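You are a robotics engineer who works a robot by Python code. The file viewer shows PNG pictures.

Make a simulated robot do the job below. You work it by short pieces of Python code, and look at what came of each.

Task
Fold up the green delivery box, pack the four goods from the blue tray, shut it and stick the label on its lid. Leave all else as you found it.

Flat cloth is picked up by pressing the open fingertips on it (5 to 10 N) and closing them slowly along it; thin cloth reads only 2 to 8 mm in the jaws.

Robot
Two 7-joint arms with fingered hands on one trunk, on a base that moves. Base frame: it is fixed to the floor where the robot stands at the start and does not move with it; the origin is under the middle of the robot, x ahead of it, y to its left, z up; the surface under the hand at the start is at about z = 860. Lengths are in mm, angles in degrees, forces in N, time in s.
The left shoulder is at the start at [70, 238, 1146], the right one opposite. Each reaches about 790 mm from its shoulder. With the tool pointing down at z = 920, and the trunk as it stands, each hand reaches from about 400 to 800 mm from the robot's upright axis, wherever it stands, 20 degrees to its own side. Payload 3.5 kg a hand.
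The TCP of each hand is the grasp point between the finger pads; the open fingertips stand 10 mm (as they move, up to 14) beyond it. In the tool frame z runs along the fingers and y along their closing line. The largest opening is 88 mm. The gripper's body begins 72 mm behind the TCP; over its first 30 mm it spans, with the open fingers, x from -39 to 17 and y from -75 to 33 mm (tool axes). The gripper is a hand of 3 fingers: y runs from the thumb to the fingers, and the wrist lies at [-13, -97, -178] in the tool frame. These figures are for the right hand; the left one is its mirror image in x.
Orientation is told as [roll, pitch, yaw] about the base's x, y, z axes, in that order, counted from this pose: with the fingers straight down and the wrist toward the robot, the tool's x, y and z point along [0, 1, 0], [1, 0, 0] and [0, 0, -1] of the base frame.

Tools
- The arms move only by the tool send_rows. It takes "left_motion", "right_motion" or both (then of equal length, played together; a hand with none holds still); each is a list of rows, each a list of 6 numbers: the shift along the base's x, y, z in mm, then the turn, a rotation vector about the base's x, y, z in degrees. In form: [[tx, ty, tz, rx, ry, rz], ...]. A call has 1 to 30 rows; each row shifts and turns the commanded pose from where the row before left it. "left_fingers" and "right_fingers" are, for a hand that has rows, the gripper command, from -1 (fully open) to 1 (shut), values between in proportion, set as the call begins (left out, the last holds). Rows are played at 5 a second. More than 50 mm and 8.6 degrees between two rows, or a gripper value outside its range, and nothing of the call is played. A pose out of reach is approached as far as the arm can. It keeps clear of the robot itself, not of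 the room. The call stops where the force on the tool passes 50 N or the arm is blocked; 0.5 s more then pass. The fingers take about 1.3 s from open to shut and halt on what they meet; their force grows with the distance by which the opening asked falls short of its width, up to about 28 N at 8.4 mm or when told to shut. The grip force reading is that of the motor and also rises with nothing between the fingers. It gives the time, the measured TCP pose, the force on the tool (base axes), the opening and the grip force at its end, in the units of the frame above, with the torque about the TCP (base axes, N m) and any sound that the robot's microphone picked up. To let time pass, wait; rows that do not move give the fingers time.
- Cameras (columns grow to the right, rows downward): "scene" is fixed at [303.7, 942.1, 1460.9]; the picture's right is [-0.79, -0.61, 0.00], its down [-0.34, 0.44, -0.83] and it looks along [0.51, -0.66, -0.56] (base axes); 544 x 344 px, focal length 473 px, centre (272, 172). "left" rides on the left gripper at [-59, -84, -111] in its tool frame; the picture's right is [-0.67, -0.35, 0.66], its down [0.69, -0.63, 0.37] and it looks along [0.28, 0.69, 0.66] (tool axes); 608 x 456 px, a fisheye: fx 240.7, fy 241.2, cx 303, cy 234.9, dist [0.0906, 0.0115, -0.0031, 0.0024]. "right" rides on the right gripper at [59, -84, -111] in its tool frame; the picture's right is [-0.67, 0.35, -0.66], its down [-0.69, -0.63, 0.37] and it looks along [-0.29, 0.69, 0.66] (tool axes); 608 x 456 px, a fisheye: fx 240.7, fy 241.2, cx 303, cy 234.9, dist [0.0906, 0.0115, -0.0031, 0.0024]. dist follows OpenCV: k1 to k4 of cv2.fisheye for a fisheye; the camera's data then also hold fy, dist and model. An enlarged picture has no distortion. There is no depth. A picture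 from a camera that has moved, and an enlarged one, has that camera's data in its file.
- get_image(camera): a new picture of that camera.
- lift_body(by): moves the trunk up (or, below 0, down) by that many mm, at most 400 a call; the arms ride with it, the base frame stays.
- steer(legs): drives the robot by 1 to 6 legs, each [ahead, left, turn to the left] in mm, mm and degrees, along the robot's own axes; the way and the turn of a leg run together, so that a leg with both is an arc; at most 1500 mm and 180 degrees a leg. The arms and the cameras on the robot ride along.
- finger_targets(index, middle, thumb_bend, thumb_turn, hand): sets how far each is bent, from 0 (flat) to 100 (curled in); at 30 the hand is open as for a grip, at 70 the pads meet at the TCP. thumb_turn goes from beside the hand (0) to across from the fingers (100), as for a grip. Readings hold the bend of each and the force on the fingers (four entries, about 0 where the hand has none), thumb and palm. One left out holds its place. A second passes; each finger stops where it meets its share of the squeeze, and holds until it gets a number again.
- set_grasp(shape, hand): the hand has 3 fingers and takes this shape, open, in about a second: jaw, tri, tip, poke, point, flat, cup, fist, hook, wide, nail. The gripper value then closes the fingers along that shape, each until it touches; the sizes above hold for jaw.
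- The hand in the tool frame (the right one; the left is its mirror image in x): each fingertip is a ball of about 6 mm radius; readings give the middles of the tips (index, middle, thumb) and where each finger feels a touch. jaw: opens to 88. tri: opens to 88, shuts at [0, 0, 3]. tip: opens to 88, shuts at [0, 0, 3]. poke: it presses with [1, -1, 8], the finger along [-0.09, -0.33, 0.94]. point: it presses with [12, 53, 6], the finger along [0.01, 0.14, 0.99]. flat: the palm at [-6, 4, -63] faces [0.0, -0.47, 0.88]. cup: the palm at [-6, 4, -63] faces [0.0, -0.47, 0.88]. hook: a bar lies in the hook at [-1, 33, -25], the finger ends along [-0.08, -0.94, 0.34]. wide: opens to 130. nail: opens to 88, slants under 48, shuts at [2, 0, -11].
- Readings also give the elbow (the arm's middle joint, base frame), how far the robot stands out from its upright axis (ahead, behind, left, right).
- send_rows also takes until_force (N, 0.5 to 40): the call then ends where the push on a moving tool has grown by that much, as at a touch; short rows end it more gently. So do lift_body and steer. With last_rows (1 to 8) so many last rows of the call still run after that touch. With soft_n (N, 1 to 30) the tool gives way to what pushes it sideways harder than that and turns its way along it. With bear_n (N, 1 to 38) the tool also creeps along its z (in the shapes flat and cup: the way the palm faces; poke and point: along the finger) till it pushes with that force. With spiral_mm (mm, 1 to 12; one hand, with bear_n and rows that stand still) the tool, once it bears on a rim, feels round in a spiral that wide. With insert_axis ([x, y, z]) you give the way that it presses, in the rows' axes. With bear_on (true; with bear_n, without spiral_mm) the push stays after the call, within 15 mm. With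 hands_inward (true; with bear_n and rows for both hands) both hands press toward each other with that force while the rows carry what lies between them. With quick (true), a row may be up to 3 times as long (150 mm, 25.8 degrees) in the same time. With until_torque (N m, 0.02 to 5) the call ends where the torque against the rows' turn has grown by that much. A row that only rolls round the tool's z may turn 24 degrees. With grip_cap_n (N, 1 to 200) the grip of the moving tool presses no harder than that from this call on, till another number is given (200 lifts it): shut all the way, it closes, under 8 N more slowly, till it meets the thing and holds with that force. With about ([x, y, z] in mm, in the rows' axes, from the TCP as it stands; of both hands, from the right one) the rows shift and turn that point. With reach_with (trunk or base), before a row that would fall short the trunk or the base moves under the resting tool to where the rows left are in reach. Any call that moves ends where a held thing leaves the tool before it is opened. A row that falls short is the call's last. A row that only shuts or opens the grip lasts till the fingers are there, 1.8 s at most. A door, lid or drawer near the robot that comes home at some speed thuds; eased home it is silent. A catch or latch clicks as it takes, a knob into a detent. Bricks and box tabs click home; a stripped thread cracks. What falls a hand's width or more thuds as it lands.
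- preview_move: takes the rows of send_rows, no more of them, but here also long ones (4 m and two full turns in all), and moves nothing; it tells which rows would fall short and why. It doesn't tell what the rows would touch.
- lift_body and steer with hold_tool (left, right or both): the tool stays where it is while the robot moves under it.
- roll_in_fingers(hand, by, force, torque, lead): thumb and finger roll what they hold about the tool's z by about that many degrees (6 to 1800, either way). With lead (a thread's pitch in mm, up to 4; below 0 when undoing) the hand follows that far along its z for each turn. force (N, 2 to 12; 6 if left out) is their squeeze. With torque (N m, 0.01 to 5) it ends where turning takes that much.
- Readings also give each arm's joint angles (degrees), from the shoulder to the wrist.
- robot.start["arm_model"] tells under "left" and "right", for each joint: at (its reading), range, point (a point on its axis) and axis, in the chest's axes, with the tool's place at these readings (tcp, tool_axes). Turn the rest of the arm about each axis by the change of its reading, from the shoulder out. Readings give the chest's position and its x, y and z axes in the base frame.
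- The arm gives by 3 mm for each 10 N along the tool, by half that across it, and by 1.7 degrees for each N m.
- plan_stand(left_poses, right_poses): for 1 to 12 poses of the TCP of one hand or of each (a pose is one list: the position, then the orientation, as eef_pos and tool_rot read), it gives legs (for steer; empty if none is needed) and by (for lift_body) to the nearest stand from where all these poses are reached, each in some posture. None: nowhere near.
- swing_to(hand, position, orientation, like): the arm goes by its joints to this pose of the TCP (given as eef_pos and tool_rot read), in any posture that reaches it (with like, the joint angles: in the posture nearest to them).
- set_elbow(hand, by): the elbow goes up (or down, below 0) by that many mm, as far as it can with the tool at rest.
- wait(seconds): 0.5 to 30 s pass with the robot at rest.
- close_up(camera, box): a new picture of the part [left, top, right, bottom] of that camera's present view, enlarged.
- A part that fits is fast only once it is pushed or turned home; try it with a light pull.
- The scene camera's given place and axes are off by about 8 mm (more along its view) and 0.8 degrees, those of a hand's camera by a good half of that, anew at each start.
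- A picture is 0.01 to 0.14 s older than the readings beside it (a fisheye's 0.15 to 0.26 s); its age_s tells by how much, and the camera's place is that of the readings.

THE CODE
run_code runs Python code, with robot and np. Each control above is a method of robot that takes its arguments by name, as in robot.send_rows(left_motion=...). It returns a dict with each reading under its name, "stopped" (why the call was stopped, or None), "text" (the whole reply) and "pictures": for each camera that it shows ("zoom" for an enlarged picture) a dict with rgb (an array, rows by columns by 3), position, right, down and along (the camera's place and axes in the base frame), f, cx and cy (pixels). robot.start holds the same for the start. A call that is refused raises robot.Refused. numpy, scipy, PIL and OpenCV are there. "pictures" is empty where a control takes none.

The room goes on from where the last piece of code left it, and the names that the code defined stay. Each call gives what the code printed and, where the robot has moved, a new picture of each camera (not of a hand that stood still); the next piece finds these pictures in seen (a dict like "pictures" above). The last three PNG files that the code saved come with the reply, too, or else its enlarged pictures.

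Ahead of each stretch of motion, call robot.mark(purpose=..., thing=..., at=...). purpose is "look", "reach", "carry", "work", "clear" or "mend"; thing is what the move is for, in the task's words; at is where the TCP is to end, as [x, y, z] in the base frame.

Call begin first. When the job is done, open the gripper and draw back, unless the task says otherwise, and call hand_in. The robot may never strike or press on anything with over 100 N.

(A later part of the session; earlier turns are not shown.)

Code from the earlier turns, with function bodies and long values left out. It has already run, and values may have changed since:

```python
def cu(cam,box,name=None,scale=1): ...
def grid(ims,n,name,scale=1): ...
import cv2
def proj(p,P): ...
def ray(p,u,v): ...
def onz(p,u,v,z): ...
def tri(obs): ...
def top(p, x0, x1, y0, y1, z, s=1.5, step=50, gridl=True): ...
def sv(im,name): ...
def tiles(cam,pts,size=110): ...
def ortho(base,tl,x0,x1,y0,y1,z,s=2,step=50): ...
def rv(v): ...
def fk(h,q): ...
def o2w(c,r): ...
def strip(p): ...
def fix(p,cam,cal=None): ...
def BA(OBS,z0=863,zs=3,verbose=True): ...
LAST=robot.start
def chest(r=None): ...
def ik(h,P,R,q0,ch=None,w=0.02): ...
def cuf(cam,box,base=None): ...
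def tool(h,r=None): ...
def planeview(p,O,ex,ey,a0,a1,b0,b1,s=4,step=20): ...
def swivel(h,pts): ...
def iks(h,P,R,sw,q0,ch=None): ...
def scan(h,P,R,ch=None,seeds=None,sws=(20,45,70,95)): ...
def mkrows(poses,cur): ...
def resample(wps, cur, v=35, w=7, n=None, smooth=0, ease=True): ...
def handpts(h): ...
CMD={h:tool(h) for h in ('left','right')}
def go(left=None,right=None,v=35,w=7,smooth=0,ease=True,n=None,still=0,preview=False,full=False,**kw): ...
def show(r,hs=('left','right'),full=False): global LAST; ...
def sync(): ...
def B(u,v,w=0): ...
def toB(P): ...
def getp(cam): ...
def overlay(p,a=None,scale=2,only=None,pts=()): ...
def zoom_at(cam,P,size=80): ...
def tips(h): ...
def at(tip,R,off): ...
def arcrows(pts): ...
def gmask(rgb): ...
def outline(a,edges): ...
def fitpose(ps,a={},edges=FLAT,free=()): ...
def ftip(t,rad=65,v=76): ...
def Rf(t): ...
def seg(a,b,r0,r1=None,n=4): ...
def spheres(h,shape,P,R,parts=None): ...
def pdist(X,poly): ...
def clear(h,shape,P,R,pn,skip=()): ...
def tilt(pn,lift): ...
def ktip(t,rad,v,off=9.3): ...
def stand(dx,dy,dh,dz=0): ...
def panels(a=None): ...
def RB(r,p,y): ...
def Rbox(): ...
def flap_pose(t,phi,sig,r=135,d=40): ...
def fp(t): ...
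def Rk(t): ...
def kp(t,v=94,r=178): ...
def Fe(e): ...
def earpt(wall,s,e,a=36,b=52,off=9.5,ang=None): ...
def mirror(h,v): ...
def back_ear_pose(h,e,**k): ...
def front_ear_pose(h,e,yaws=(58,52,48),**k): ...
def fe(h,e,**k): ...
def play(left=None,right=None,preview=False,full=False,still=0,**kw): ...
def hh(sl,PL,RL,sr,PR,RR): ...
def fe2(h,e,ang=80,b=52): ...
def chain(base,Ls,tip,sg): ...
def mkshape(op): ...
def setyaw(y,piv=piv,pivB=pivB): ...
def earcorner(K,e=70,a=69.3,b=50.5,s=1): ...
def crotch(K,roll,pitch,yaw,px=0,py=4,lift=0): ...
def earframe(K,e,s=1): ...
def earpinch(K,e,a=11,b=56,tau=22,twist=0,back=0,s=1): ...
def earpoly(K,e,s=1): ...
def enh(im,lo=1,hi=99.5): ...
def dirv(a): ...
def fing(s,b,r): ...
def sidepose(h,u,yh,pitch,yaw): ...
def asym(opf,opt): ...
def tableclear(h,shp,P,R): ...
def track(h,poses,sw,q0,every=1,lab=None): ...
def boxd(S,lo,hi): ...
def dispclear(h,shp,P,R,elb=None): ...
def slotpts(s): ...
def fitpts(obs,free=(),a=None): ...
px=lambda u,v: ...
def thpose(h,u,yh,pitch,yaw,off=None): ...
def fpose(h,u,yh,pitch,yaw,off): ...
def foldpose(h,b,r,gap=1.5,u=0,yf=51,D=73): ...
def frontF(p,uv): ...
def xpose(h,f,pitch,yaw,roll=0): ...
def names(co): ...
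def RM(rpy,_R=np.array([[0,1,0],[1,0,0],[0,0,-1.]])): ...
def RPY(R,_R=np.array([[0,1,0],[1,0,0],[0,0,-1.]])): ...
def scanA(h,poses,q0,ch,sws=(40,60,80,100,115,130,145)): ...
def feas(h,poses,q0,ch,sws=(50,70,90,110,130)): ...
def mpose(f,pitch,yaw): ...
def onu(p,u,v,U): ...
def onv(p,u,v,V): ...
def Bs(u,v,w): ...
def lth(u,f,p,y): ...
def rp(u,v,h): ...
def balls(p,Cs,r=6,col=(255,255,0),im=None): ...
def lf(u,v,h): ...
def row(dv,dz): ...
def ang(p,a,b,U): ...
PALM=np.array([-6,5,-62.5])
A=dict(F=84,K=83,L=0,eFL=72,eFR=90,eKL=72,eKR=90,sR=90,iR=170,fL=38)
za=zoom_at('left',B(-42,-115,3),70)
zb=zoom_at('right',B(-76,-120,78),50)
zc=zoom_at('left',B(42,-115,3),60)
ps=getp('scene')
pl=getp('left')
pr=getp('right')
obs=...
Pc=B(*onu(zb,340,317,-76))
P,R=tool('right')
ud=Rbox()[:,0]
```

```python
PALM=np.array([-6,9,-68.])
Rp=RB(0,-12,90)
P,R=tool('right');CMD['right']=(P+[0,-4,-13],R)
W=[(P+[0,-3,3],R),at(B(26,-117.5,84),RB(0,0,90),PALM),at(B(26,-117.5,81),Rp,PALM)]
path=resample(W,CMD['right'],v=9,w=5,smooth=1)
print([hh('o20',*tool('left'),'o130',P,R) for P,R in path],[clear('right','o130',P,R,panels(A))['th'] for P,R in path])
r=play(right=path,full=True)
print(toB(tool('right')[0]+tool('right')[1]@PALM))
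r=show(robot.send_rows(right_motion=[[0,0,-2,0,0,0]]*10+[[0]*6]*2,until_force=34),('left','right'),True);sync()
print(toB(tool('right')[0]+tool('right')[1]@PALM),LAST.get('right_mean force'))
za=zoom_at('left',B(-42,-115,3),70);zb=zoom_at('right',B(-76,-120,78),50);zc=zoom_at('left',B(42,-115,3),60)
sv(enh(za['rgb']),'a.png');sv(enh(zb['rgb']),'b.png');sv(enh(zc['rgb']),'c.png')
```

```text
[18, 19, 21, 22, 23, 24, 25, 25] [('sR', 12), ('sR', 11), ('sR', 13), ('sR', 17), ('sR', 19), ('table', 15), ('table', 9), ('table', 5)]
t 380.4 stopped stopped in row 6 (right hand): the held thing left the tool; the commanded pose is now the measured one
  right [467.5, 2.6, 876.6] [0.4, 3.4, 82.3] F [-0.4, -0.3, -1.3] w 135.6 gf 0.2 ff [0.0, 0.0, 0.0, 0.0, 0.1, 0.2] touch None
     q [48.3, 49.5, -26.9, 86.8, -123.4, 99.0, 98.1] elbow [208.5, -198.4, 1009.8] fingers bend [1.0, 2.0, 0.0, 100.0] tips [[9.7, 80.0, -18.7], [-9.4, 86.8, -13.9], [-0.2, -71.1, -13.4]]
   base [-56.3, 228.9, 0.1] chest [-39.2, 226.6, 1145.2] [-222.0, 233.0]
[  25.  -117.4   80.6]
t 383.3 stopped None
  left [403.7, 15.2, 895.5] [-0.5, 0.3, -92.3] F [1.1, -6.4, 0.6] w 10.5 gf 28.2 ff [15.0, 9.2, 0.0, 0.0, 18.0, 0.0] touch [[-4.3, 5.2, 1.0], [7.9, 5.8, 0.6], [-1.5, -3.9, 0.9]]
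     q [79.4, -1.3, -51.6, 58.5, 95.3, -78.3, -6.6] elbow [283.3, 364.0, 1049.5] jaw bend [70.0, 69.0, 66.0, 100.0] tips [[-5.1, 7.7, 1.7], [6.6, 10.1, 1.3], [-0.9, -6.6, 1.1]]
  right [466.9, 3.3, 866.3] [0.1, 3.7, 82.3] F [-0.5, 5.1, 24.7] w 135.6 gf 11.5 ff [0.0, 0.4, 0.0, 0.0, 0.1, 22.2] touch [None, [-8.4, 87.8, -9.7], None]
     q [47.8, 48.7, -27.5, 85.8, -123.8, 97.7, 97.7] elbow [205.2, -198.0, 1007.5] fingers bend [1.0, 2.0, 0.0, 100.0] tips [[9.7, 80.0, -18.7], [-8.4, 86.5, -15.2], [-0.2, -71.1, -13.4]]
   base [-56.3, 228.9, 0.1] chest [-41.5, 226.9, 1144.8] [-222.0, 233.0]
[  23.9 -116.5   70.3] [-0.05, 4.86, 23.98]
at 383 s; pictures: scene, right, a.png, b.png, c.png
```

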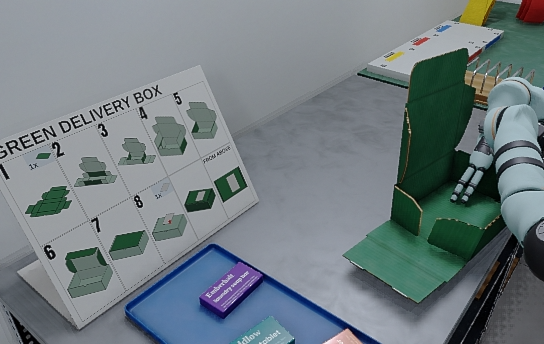

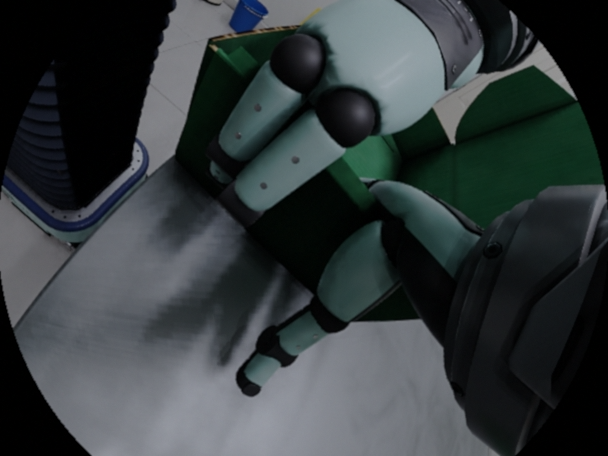

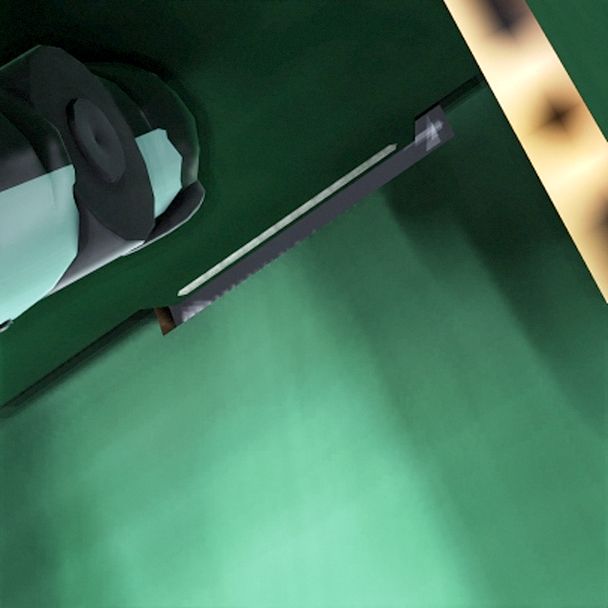

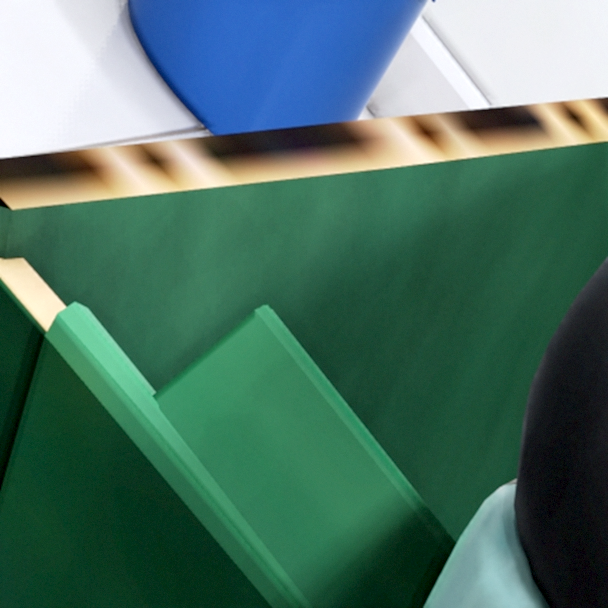

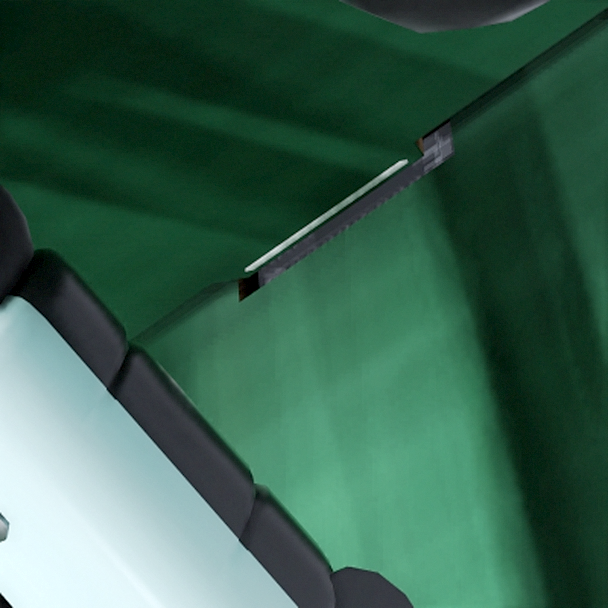

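```python
PALM=np.array([-6,7,-72.])
P,R=tool('right');CMD['right']=(P+[0,-1.5,-11],R)
print(toB(P+R@PALM))
W=[(P+[0,0,0],R),at(B(26,-117,78.5),RB(0,-3,90),PALM),at(B(26,-117,78.5),RB(0,-12,90),PALM)]
path=resample(W,CMD['right'],v=7,w=4,smooth=1)
r=play(right=path,full=True);show(r,('left',))
print(toB(tool('right')[0]+tool('right')[1]@PALM),[toB(t).round(1) for t in tips('right')])
```

```text
[  23.9 -118.2   74.4]
t 384.8 stopped stopped in row 5 (right hand): the held thing left the tool; the commanded pose is now the measured one
  right [469.9, 11.0, 871.0] [0.1, -0.1, 82.4] F [0.6, 2.6, 1.2] w 135.6 gf 1.0 ff [0.1, 0.0, 0.0, 0.1, 0.1, 2.1] touch None
     q [46.7, 48.1, -25.4, 86.0, -121.2, 96.5, 97.0] elbow [203.0, -197.2, 1002.2] fingers bend [1.0, 0.0, 0.0, 100.0] tips [[9.7, 80.0, -18.7], [-8.8, 88.3, -15.3], [-0.2, -71.1, -13.4]]
   base [-56.3, 228.9, 0.1] chest [-39.0, 226.8, 1144.9] [-222.0, 233.0]
t 384.8 stopped stopped in row 5 (right hand): the held thing left the tool; the commanded pose is now the measured one
  left [405.7, 16.5, 897.3] [-0.5, 0.2, -92.4] F [-0.6, -2.1, -0.6] w 10.6 gf 28.1 ff [14.1, 8.0, 0.1, 0.0, 20.8, 0.0] touch [[-4.1, 4.9, 1.1], [7.6, 6.9, 0.8], [-0.8, -4.6, 0.7]]
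[  25.9 -114.9   79.7] [array([ 10.1, -41.8,  26.6]), array([ 28.6, -33.5,  23.1]), array([  20. , -192.9,   21. ])]
at 385 s; pictures: scene, right
```

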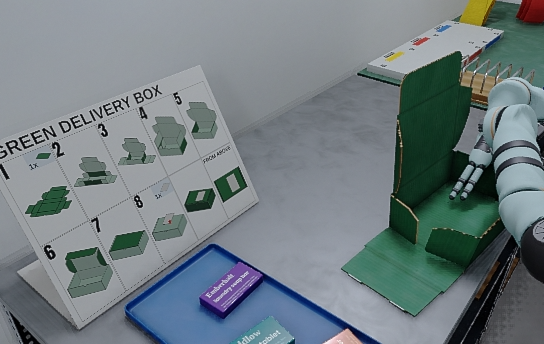

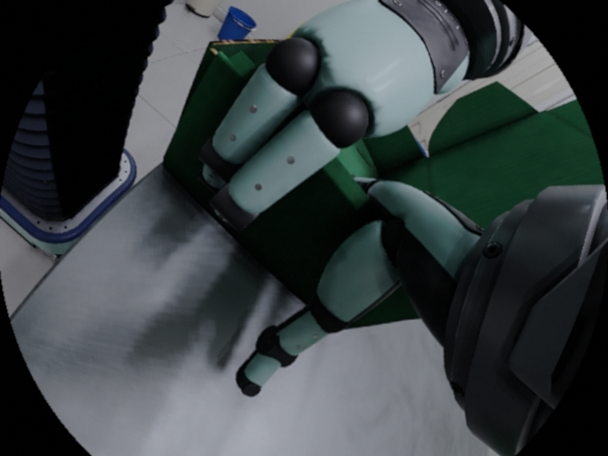

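```python
PALM=np.array([-6,11,-65.5])
W=[at(B(26,-117.5,83),RB(0,-6,90),PALM),at(B(26,-117.5,82),RB(0,-14,90),PALM)]
path=resample(W,CMD['right'],v=7,w=4,smooth=1)
r=play(right=path,full=True)
if not r['stopped']:
    r=show(robot.send_rows(right_motion=[[0,0,-1.5,0,0,0]]*6+[[0]*6]*2,until_force=6),('left','right'));sync()
print(toB(tool('right')[0]+tool('right')[1]@PALM),[toB(t).round(1) for t in tips('right')])
```

```text
t 386.1 stopped None
  right [470.7, 18.7, 877.6] [0.0, -14.2, 82.4] F [0.0, 1.6, 0.9] w 135.6 gf 0.1 ff [0.1, 0.0, 0.0, 0.1, 0.1, 0.7] touch None
     q [41.5, 45.2, -17.5, 83.3, -111.5, 93.3, 90.3] elbow [189.7, -192.4, 983.5] fingers bend [1.0, 2.0, 0.0, 100.0] tips [[9.7, 80.0, -18.7], [-9.1, 86.7, -15.3], [-0.2, -71.1, -13.4]]
   base [-56.3, 228.9, 0.1] chest [-39.0, 226.3, 1144.9] [-222.0, 233.0]
t 387.8 stopped stopped in row 6 (right hand): the force on the tool changed by as much as was asked; the commanded pose now lies on the row's line, as far along as the tool got
  left [406.0, 16.7, 895.8] [-0.5, 0.4, -92.4] F [-1.1, -0.8, -0.7] w 10.9 gf 28.1 ff [13.0, 9.3, 0.0, 0.1, 21.1, 0.1] touch [[-6.5, 3.6, 1.2], [8.0, 5.6, 0.8], [-1.0, -4.4, 0.9]]
  right [469.7, 21.1, 874.6] [0.0, -14.2, 82.4] F [1.3, 0.6, 1.9] w 135.6 gf 1.3 ff [0.1, 0.0, 0.0, 0.1, 0.0, 1.8] touch None
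[  24.2 -117.2   77.5] [array([  8.5, -38.9,  49.1]), array([ 27.3, -31.5,  47.4]), array([  18.4, -184. ,    6.8])]
at 388 s; pictures: scene, right
```

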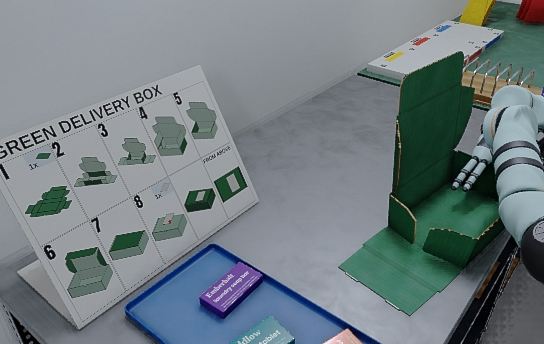

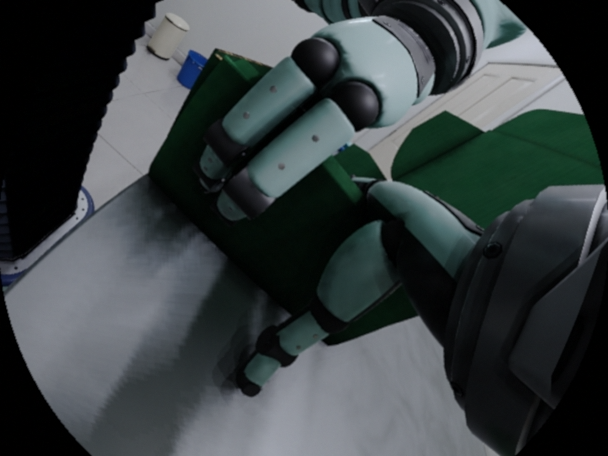

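```python
r=show(robot.send_rows(right_motion=[[0,0.3,-2,0,0,0]]*9+[[0]*6]*3),('left','right'),True);sync()
print(toB(tool('right')[0]+tool('right')[1]@PALM),LAST.get('right_mean force'),LAST.get('left_mean force'))
za=zoom_at('left',B(-42,-115,3),70);zb=zoom_at('right',B(-76,-120,78),50);zc=zoom_at('left',B(42,-115,3),60)
sv(enh(za['rgb']),'a.png');sv(enh(zb['rgb']),'b.png');sv(enh(zc['rgb']),'c.png')
```

```text
t 390.3 stopped None
  left [406.0, 16.6, 895.5] [-0.4, 0.3, -92.3] F [5.0, -4.7, 0.9] w 11.2 gf 27.6 ff [13.8, 9.9, 0.0, 0.0, 20.1, 0.0] touch [[-5.5, 3.7, 0.6], [8.4, 5.8, 0.2], [-1.3, -3.4, 0.7]]
     q [79.3, -1.2, -51.5, 58.3, 95.3, -78.2, -7.0] elbow [282.4, 361.5, 1047.2] jaw bend [71.0, 70.0, 65.0, 100.0] tips [[-5.7, 6.0, 0.8], [7.5, 9.4, 1.4], [-1.0, -7.9, 0.8]]
  right [470.6, 22.1, 871.4] [-0.3, -14.3, 82.6] F [-0.8, -2.1, 32.8] w 135.8 gf 15.7 ff [0.0, 0.0, 0.0, 0.0, 0.1, 31.4] touch None
     q [41.7, 44.4, -18.4, 82.0, -111.5, 92.4, 89.6] elbow [189.8, -186.4, 980.8] fingers bend [1.0, 2.0, 0.0, 100.0] tips [[9.7, 80.0, -18.7], [-9.1, 86.7, -15.3], [-0.2, -71.1, -13.4]]
   base [-56.3, 228.9, 0.1] chest [-42.8, 226.3, 1145.3] [-222.0, 233.0]
[  24.7 -116.2   74.3] [-0.78, -2.41, 33.65] [4.5, -4.03, -0.02]
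at 390 s; pictures: scene, right, a.png, b.png, c.png
```

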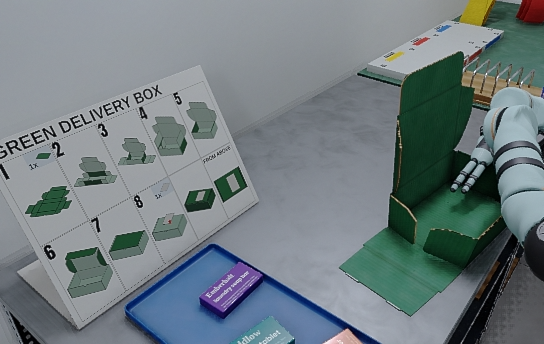

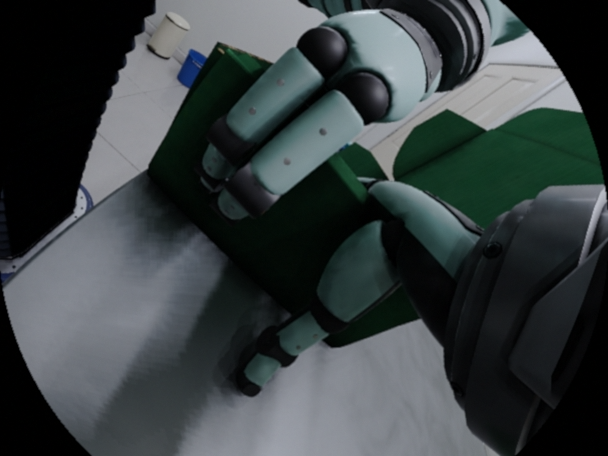

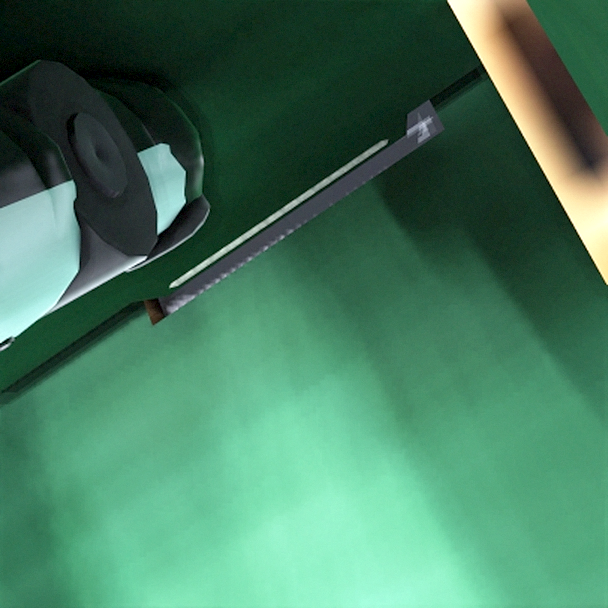

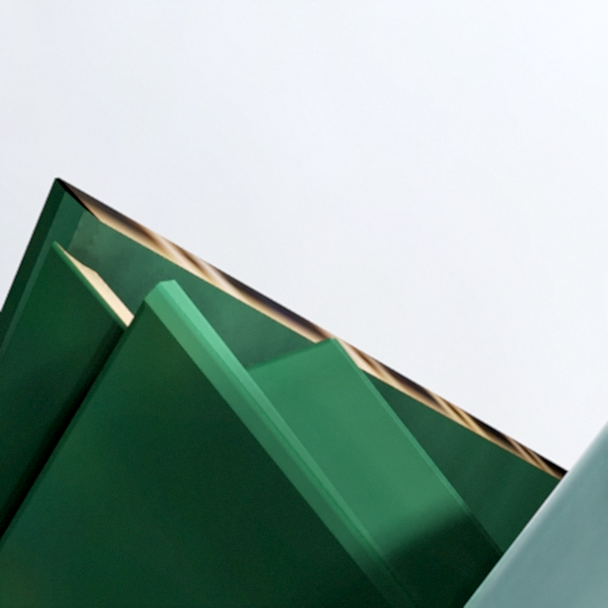

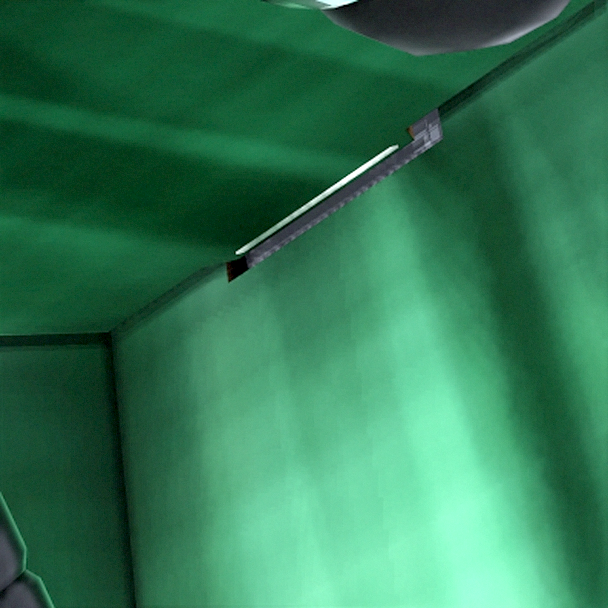

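```python
r=show(robot.send_rows(left_motion=[[0,0,-1,0,0,0],[0,0,-1,0,0,0]]+[[0]*6]*3,grip_cap_n=5),('left','right'),True);sync()
print(toB(tool('right')[0]+tool('right')[1]@PALM),LAST.get('right_mean force'),LAST.get('left_mean force'))
za=zoom_at('left',B(-42,-115,3),70);zb=zoom_at('right',B(-76,-120,78),50);zc=zoom_at('left',B(42,-115,3),60)
sv(enh(za['rgb']),'a.png');sv(enh(zb['rgb']),'b.png');sv(enh(zc['rgb']),'c.png')
```

```text
t 391.8 stopped None
  left [403.5, 18.7, 895.1] [-0.4, 0.2, -92.3] F [0.1, -1.5, 1.8] w 13.3 gf 5.0 ff [1.0, 2.3, 0.0, 0.0, 1.2, 0.1] touch [[-3.9, 4.8, 3.2], [10.2, 7.4, 0.9], [-1.6, -3.9, 1.2]]
     q [79.1, -1.1, -51.6, 58.8, 95.2, -78.3, -6.6] elbow [280.2, 364.4, 1043.7] jaw bend [68.0, 67.0, 65.0, 100.0] tips [[-3.8, 10.0, 3.8], [9.5, 10.4, 0.6], [-1.9, -10.6, 1.9]]
  right [471.4, 22.6, 870.8] [-0.3, -14.2, 82.6] F [0.7, -2.3, 31.3] w 135.9 gf 14.6 ff [0.1, 0.0, 0.0, 0.0, 0.7, 28.5] touch [None, None, [0.0, -72.7, -7.5]]
     q [41.8, 44.4, -18.5, 81.7, -111.6, 92.5, 89.4] elbow [193.5, -187.8, 978.5] fingers bend [1.0, 2.0, 0.0, 100.0] tips [[9.7, 80.0, -18.7], [-9.1, 86.7, -15.3], [-0.2, -71.1, -13.4]]
   base [-56.3, 229.0, 0.1] chest [-42.9, 226.7, 1145.6] [-222.0, 233.0]
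[  25.4 -115.5   73.7] [0.17, -1.97, 30.78] [1.29, -2.46, 0.73]
at 392 s; pictures: scene, a.png, b.png, c.png
```

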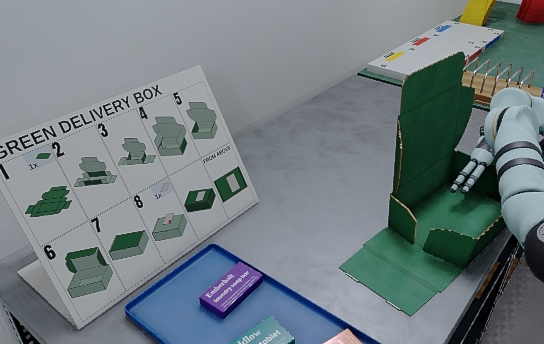

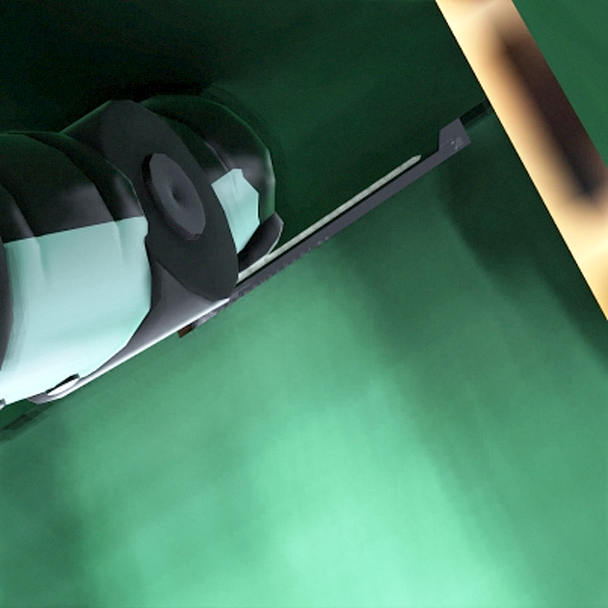

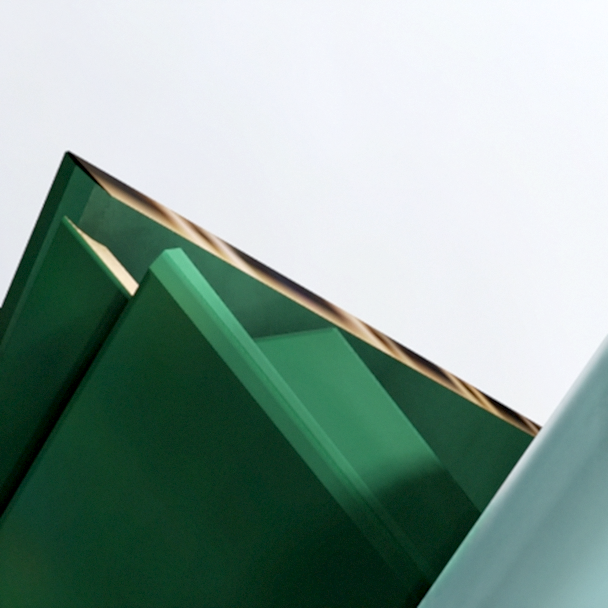

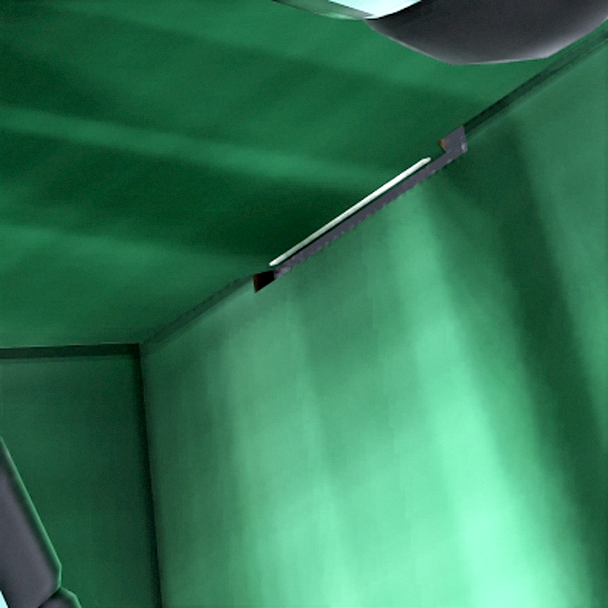

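```python
print('strip',ang(zb,(254,340),(332,328),-76))
P,R=tool('right');Pp=P+R@PALM
path=[at(Pp+np.array([0,0.25*k,-1.4*k]),RB(0,-14.2+0.6*k,90.2),PALM) for k in range(1,6)]
r=play(right=path,still=3);show(r,('left',));sync()
print(toB(tool('right')[0]+tool('right')[1]@PALM),LAST.get('right_mean force'),LAST.get('left_mean force'))
za=zoom_at('left',B(-42,-115,3),70);zb=zoom_at('right',B(-76,-120,78),50);zc=zoom_at('left',B(42,-115,3),60)
sv(enh(za['rgb']),'a.png');sv(enh(zb['rgb']),'b.png');sv(enh(zc['rgb']),'c.png')
```

```text
strip (array([ -76. , -125. ,   76.3]), array([ -76. , -119.3,   78.3]), np.float64(6.0), np.float64(70.7))
t 393.5 stopped None
  right [469.5, 21.0, 867.7] [0.1, -11.2, 82.6] F [1.0, -0.6, 42.8] w 135.8 gf 20.9 ff [0.1, 0.1, 0.1, 0.1, 0.0, 41.3] touch None
t 393.5 stopped None
  left [403.0, 19.0, 895.4] [-0.3, 0.2, -92.3] F [0.3, -3.0, 0.5] w 11.3 gf 5.0 ff [1.4, 3.2, 0.0, 0.0, 1.3, 0.0] touch [[-4.0, 5.7, 3.3], [9.5, 7.1, 1.4], [-0.3, -4.1, 2.0]]
[  24.2 -113.9   70.8] [1.76, -0.43, 43.71] [0.42, -3.23, 1.17]
at 394 s; pictures: scene, a.png, b.png, c.png
```

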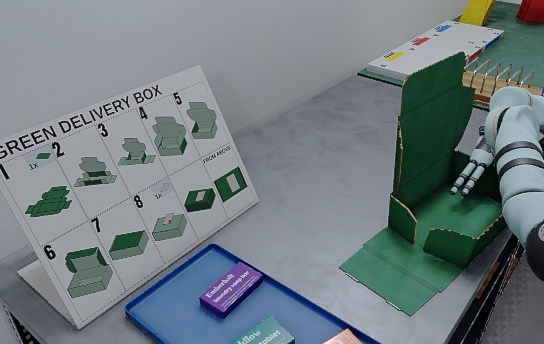

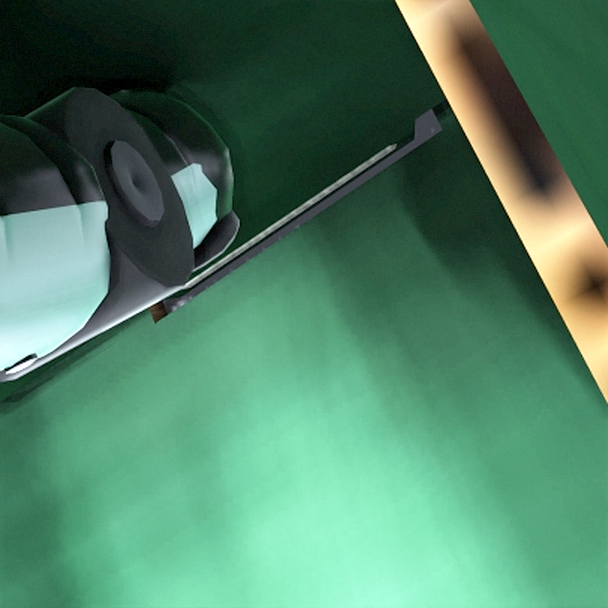

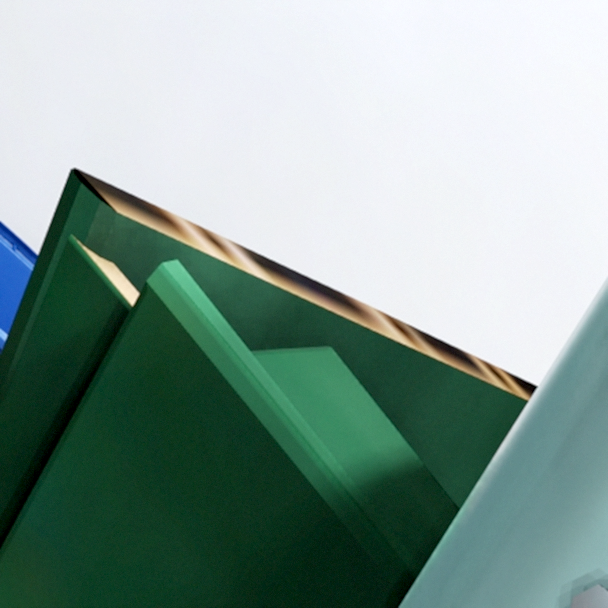

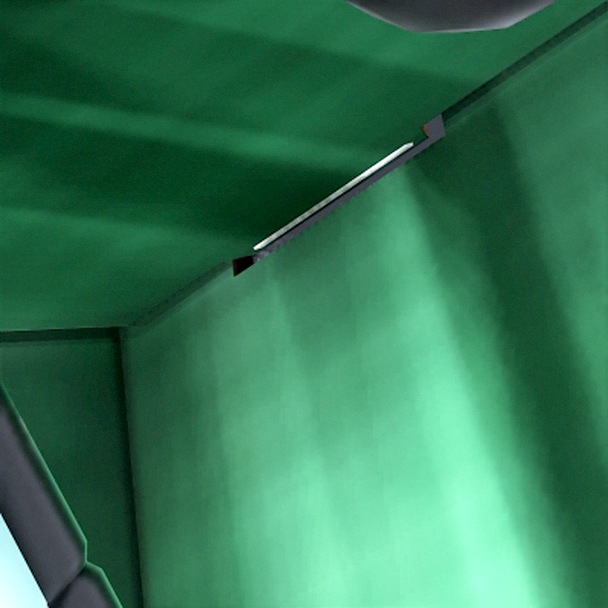

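```python
print([k for k in r.keys()]);print(r['text'][-700:])
print('strip',ang(zb,(253,351),(330,347),-76))
z1=zoom_at('left',B(-57,-116,0),28);z2=zoom_at('left',B(27,-116,0),28);z3=zoom_at('scene',B(42,-116,2),30)
sv(enh(z1['rgb']),'a.png');sv(enh(z2['rgb']),'b.png');sv(enh(z3['rgb']),'c.png')
```

```text
['stopped', 'text', 'clock', 'left_eef_pos', 'left_tool_rot', 'left_ft_force', 'left_mean force', 'left_torque', 'left_gripper_width', 'left_gripper_force', 'left_shape', 'left_bend', 'left_finger forces', 'left_fingertips', 'left_touch', 'left_joint angles', 'left_elbow', 'right_eef_pos', 'right_tool_rot', 'right_ft_force', 'right_mean force', 'right_torque', 'right_gripper_width', 'right_gripper_force', 'right_shape', 'right_bend', 'right_finger forces', 'right_fingertips', 'right_joint angles', 'right_elbow', "right joints allow a turn about the tool's z of", 'trunk travel left (down, up)', 'robot x, y, heading', 'stands out', 'chest position', 'chest axes', 'pictures']
]
right_torque: [-0.4, 0.22, 0.0]
right_gripper_width: 135.8
right_gripper_force: 20.9
right_shape: fingers
right_bend: [1.0, 2.0, 0.0, 100.0]
right_finger forces: [0.1, 0.1, 0.1, 0.1, 0.0, 41.3]
right_fingertips: [[9.7, 80.0, -18.7], [-9.1, 86.7, -15.3], [-0.2, -71.1, -13.4]]
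right_joint angles: [43.1, 45.1, -20.4, 81.5, -113.1, 93.2, 90.5]
right_elbow: [192.9, -188.6, 982.6]
right joints allow a turn about the tool's z of: [60.0, -150.0]
trunk travel left (down, up): [-222.0, 233.0]
robot x, y, heading: [-56.3, 228.9, 0.1]
stands out: [566.0, 261.0, 313.0, 494.0]
chest position: [-45.7, 228.4, 1145.3]
chest axes: [[0.9899, 0.0016, -0.1416], [-0.0016, 1.0, 0.0001], [0.1416, 0.0001, 0.9899]]
strip (array([ -76. , -124.5,   76.1]), array([ -76. , -118.4,   77.5]), np.float64(6.3), np.float64(77.5))
at 394 s; pictures: a.png, b.png, c.png
```

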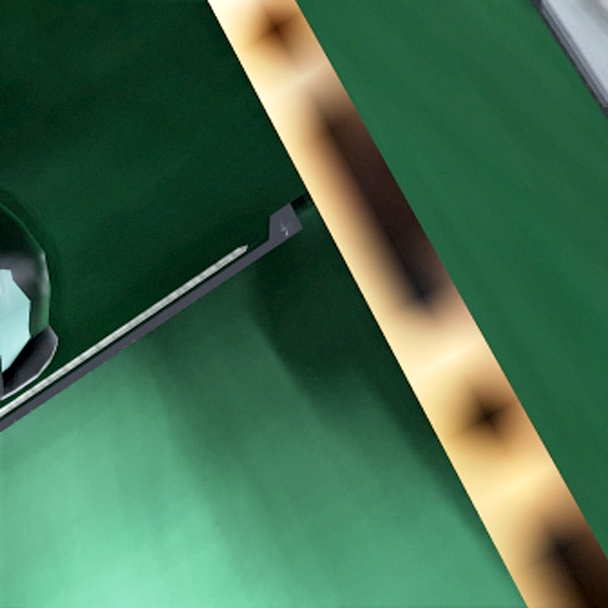

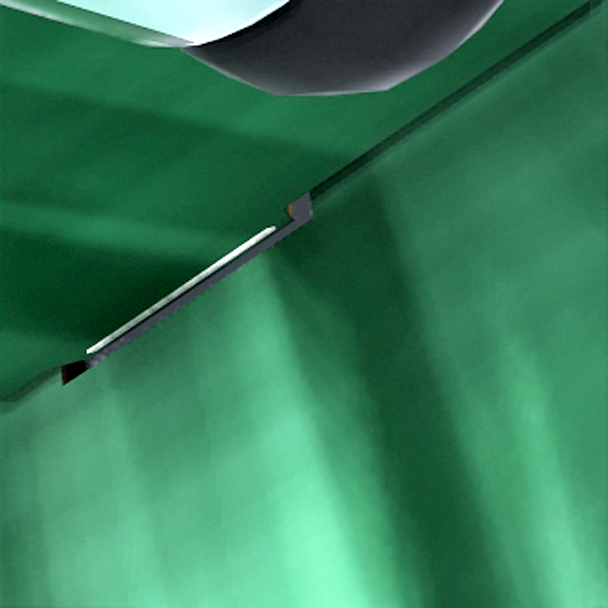

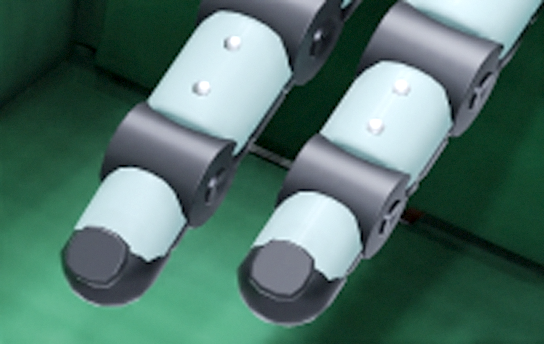

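```python
vv=Rbox()[:,1]
r=show(robot.send_rows(right_motion=[row(1,-0.6)]*3+[[0]*6]*3),('left','right'));sync()
print(toB(tool('right')[0]+tool('right')[1]@PALM),LAST.get('right_mean force'),LAST.get('left_mean force'))
za=zoom_at('left',B(-42,-115,3),70);zb=zoom_at('right',B(-76,-120,78),50);zc=zoom_at('left',B(42,-115,3),60)
sv(enh(za['rgb']),'a.png');sv(enh(zb['rgb']),'b.png');sv(enh(zc['rgb']),'c.png')
```

```text
t 395.0 stopped None
  left [403.9, 17.6, 896.7] [-0.3, 0.2, -92.3] F [1.1, -3.5, 0.1] w 11.3 gf 5.0 ff [1.5, 3.3, 0.0, 0.1, 1.3, 0.1] touch [[-3.3, 4.5, 2.3], [10.4, 7.3, 2.1], [-1.2, -3.7, 2.2]]
  right [469.9, 25.4, 867.5] [0.1, -11.1, 82.6] F [0.4, -0.8, 44.2] w 135.8 gf 21.2 ff [0.0, 0.1, 0.0, 0.0, 0.0, 41.9] touch None
[  24.  -109.3   70.6] [0.85, -0.47, 44.28] [0.42, -3.83, 0.86]
at 395 s; pictures: scene, right, a.png, b.png, c.png
```

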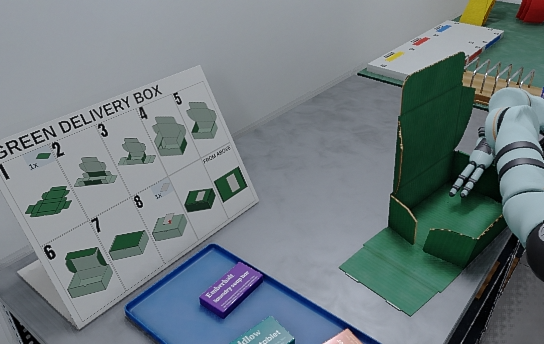

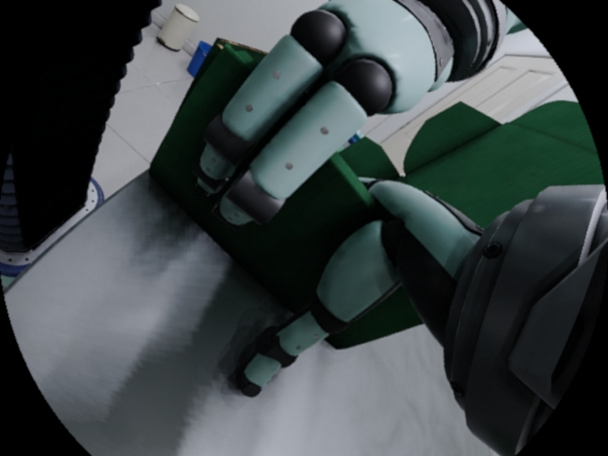

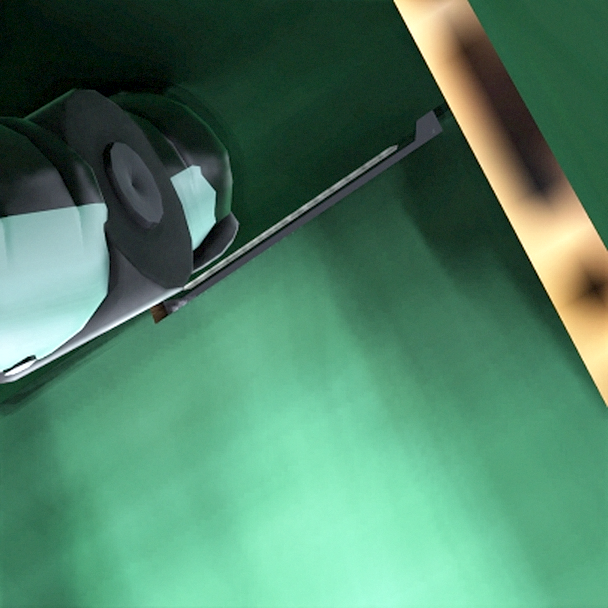

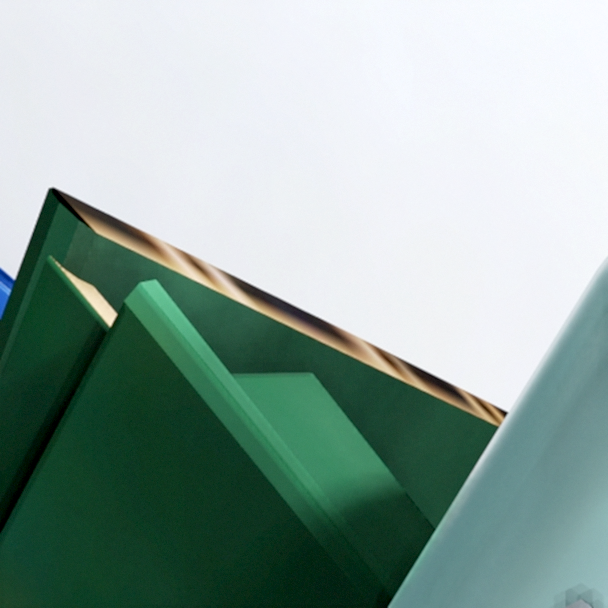

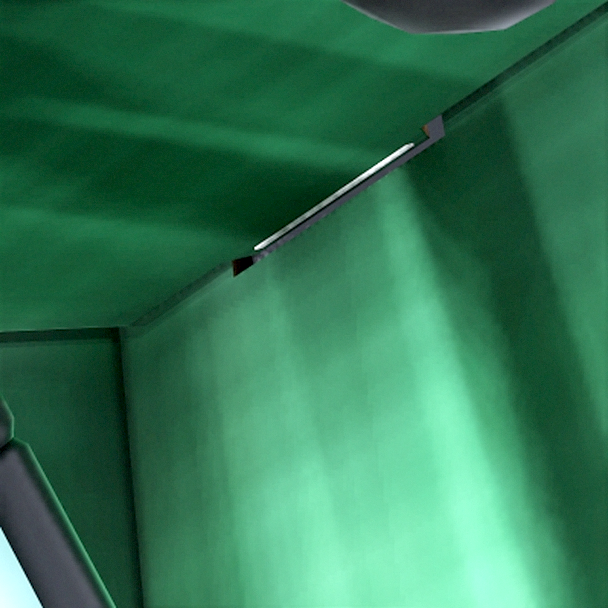

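```python
r=show(robot.send_rows(left_motion=[[0,-0.7,0,0,0,0],[0,-0.7,0,0,0,0],[0]*6]+[[0,0,-1.5,0,0,0]]*4+[[0]*6]*3,grip_cap_n=200),('left','right'));sync()
print(toB(tool('right')[0]+tool('right')[1]@PALM),LAST.get('right_mean force'),LAST.get('left_mean force'))
za=zoom_at('left',B(-42,-115,3),70);zb=zoom_at('right',B(-76,-120,78),50);zc=zoom_at('left',B(42,-115,3),60)
sv(enh(za['rgb']),'a.png');sv(enh(zb['rgb']),'b.png');sv(enh(zc['rgb']),'c.png')
```

```text
t 397.2 stopped None
  left [402.0, 16.3, 895.5] [-0.1, 0.0, -92.2] F [2.3, 0.4, 13.5] w 8.4 gf 28.0 ff [15.6, 10.9, 0.0, 0.0, 26.8, 0.1] touch [[-5.2, 3.8, 2.1], [7.4, 5.5, 2.1], [-0.1, -5.1, 1.1]]
  right [470.2, 25.6, 867.1] [0.1, -10.7, 82.6] F [0.0, -0.1, 41.3] w 135.9 gf 20.0 ff [0.1, 0.1, 0.0, 0.0, 0.2, 39.7] touch None
[  24.2 -108.6   70.2] [1.34, -0.68, 41.44] [1.77, 0.34, 13.22]
at 397 s; pictures: scene, a.png, b.png, c.png
```

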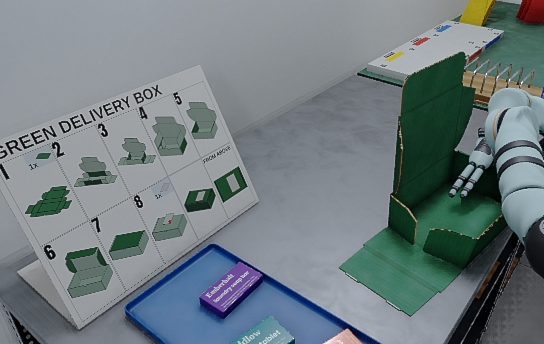

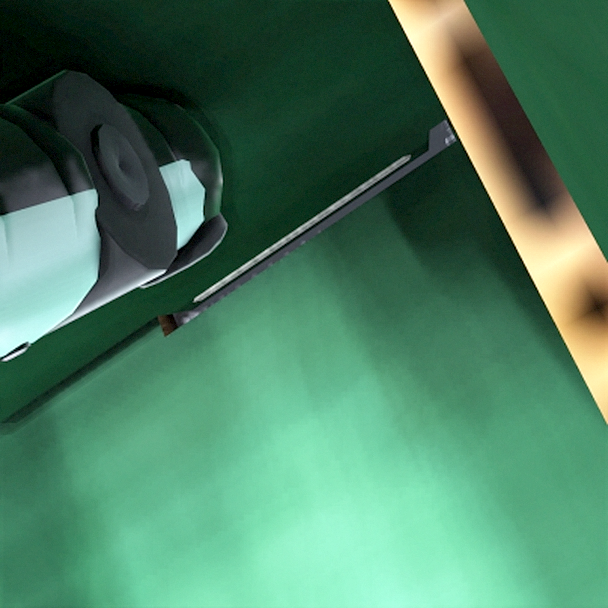

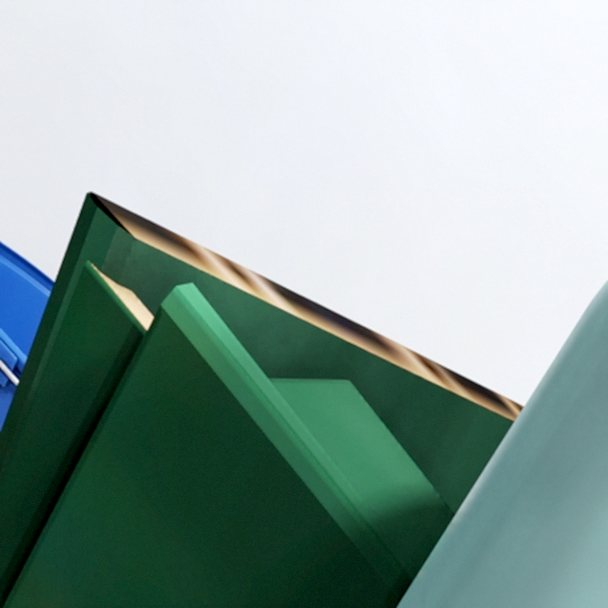

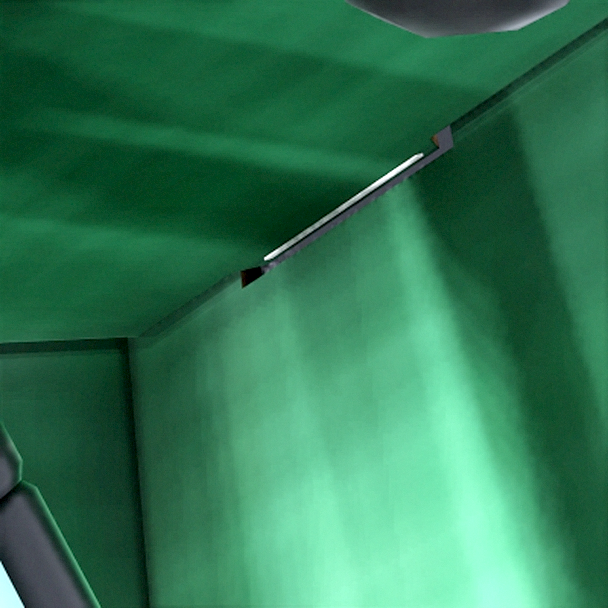

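```python
g=robot.get_image(camera='scene');print(list(g.keys()));print(g['text'][:600])
print('strip',ang(zb,(272,379),(350,379),-76))
z3=zoom_at('scene',B(42,-116,2),90);sv(enh(z3['rgb']),'a.png')
z4=cuf('scene',[130,85,230,148]);sv(z4['rgb'],'b.png')
z5=zoom_at('right',B(-42,-124,-1),80);sv(enh(z5['rgb']),'c.png')
```

```text
['stopped', 'text', 'taken', 'pictures']
taken
strip (array([ -76. , -121.9,   75.4]), array([ -76. , -115.7,   76.7]), np.float64(6.3), np.float64(78.4))
at 397 s; pictures: a.png, b.png, c.png
```

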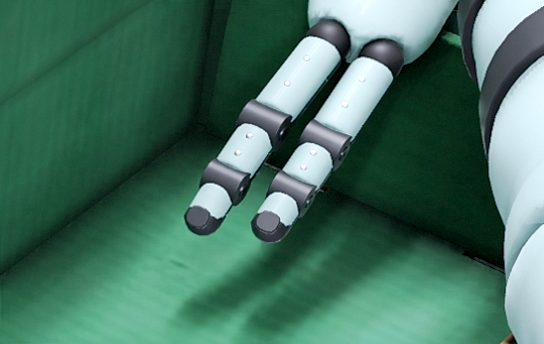

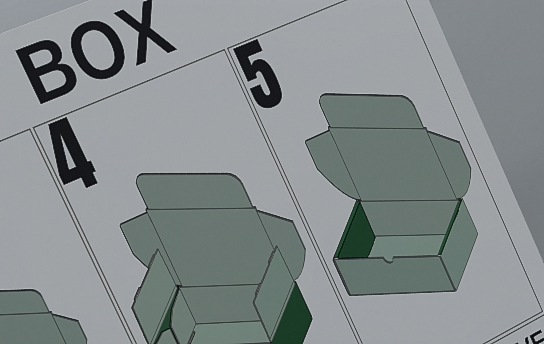

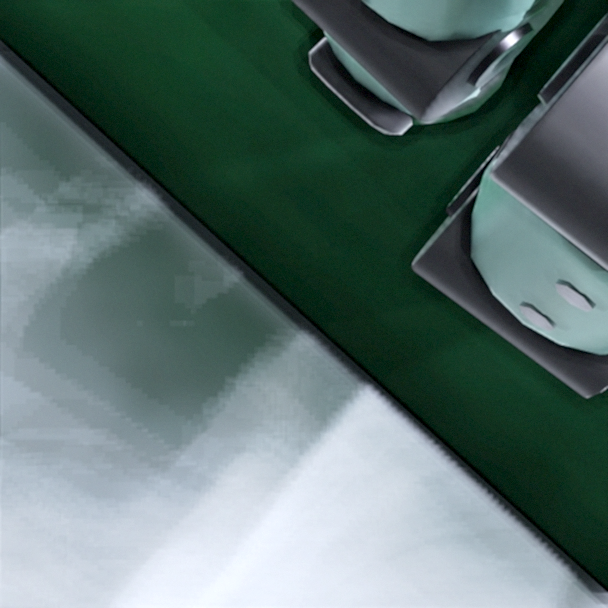

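```python
ps_old=ps
x=fitpose([ps_old],dict(A),[('iL',[1,2,3]),('T',[1,2,3,4,5])],free=('K',))
ps=getp('scene');pl=getp('left');pr=getp('right')
x=fitpose([ps],dict(A),[('iL',[1,2,3]),('T',[1,2,3,4,5])],free=('K',))
A['K']=x[3];A['iR']=180
z=zoom_at('scene',B(0,130,40),130)
sv(overlay(z,A,only=('eKL','eFL','F','K','fL')),'a.png');sv(overlay(ps,A),'b.png')
```

```text
pose [466.82, 128.3, -8.29, 83.67] inliers 74 of 77
pose [468.1, 127.93, -8.18, 84.96] inliers 76 of 77
at 397 s; pictures: a.png, b.png
```

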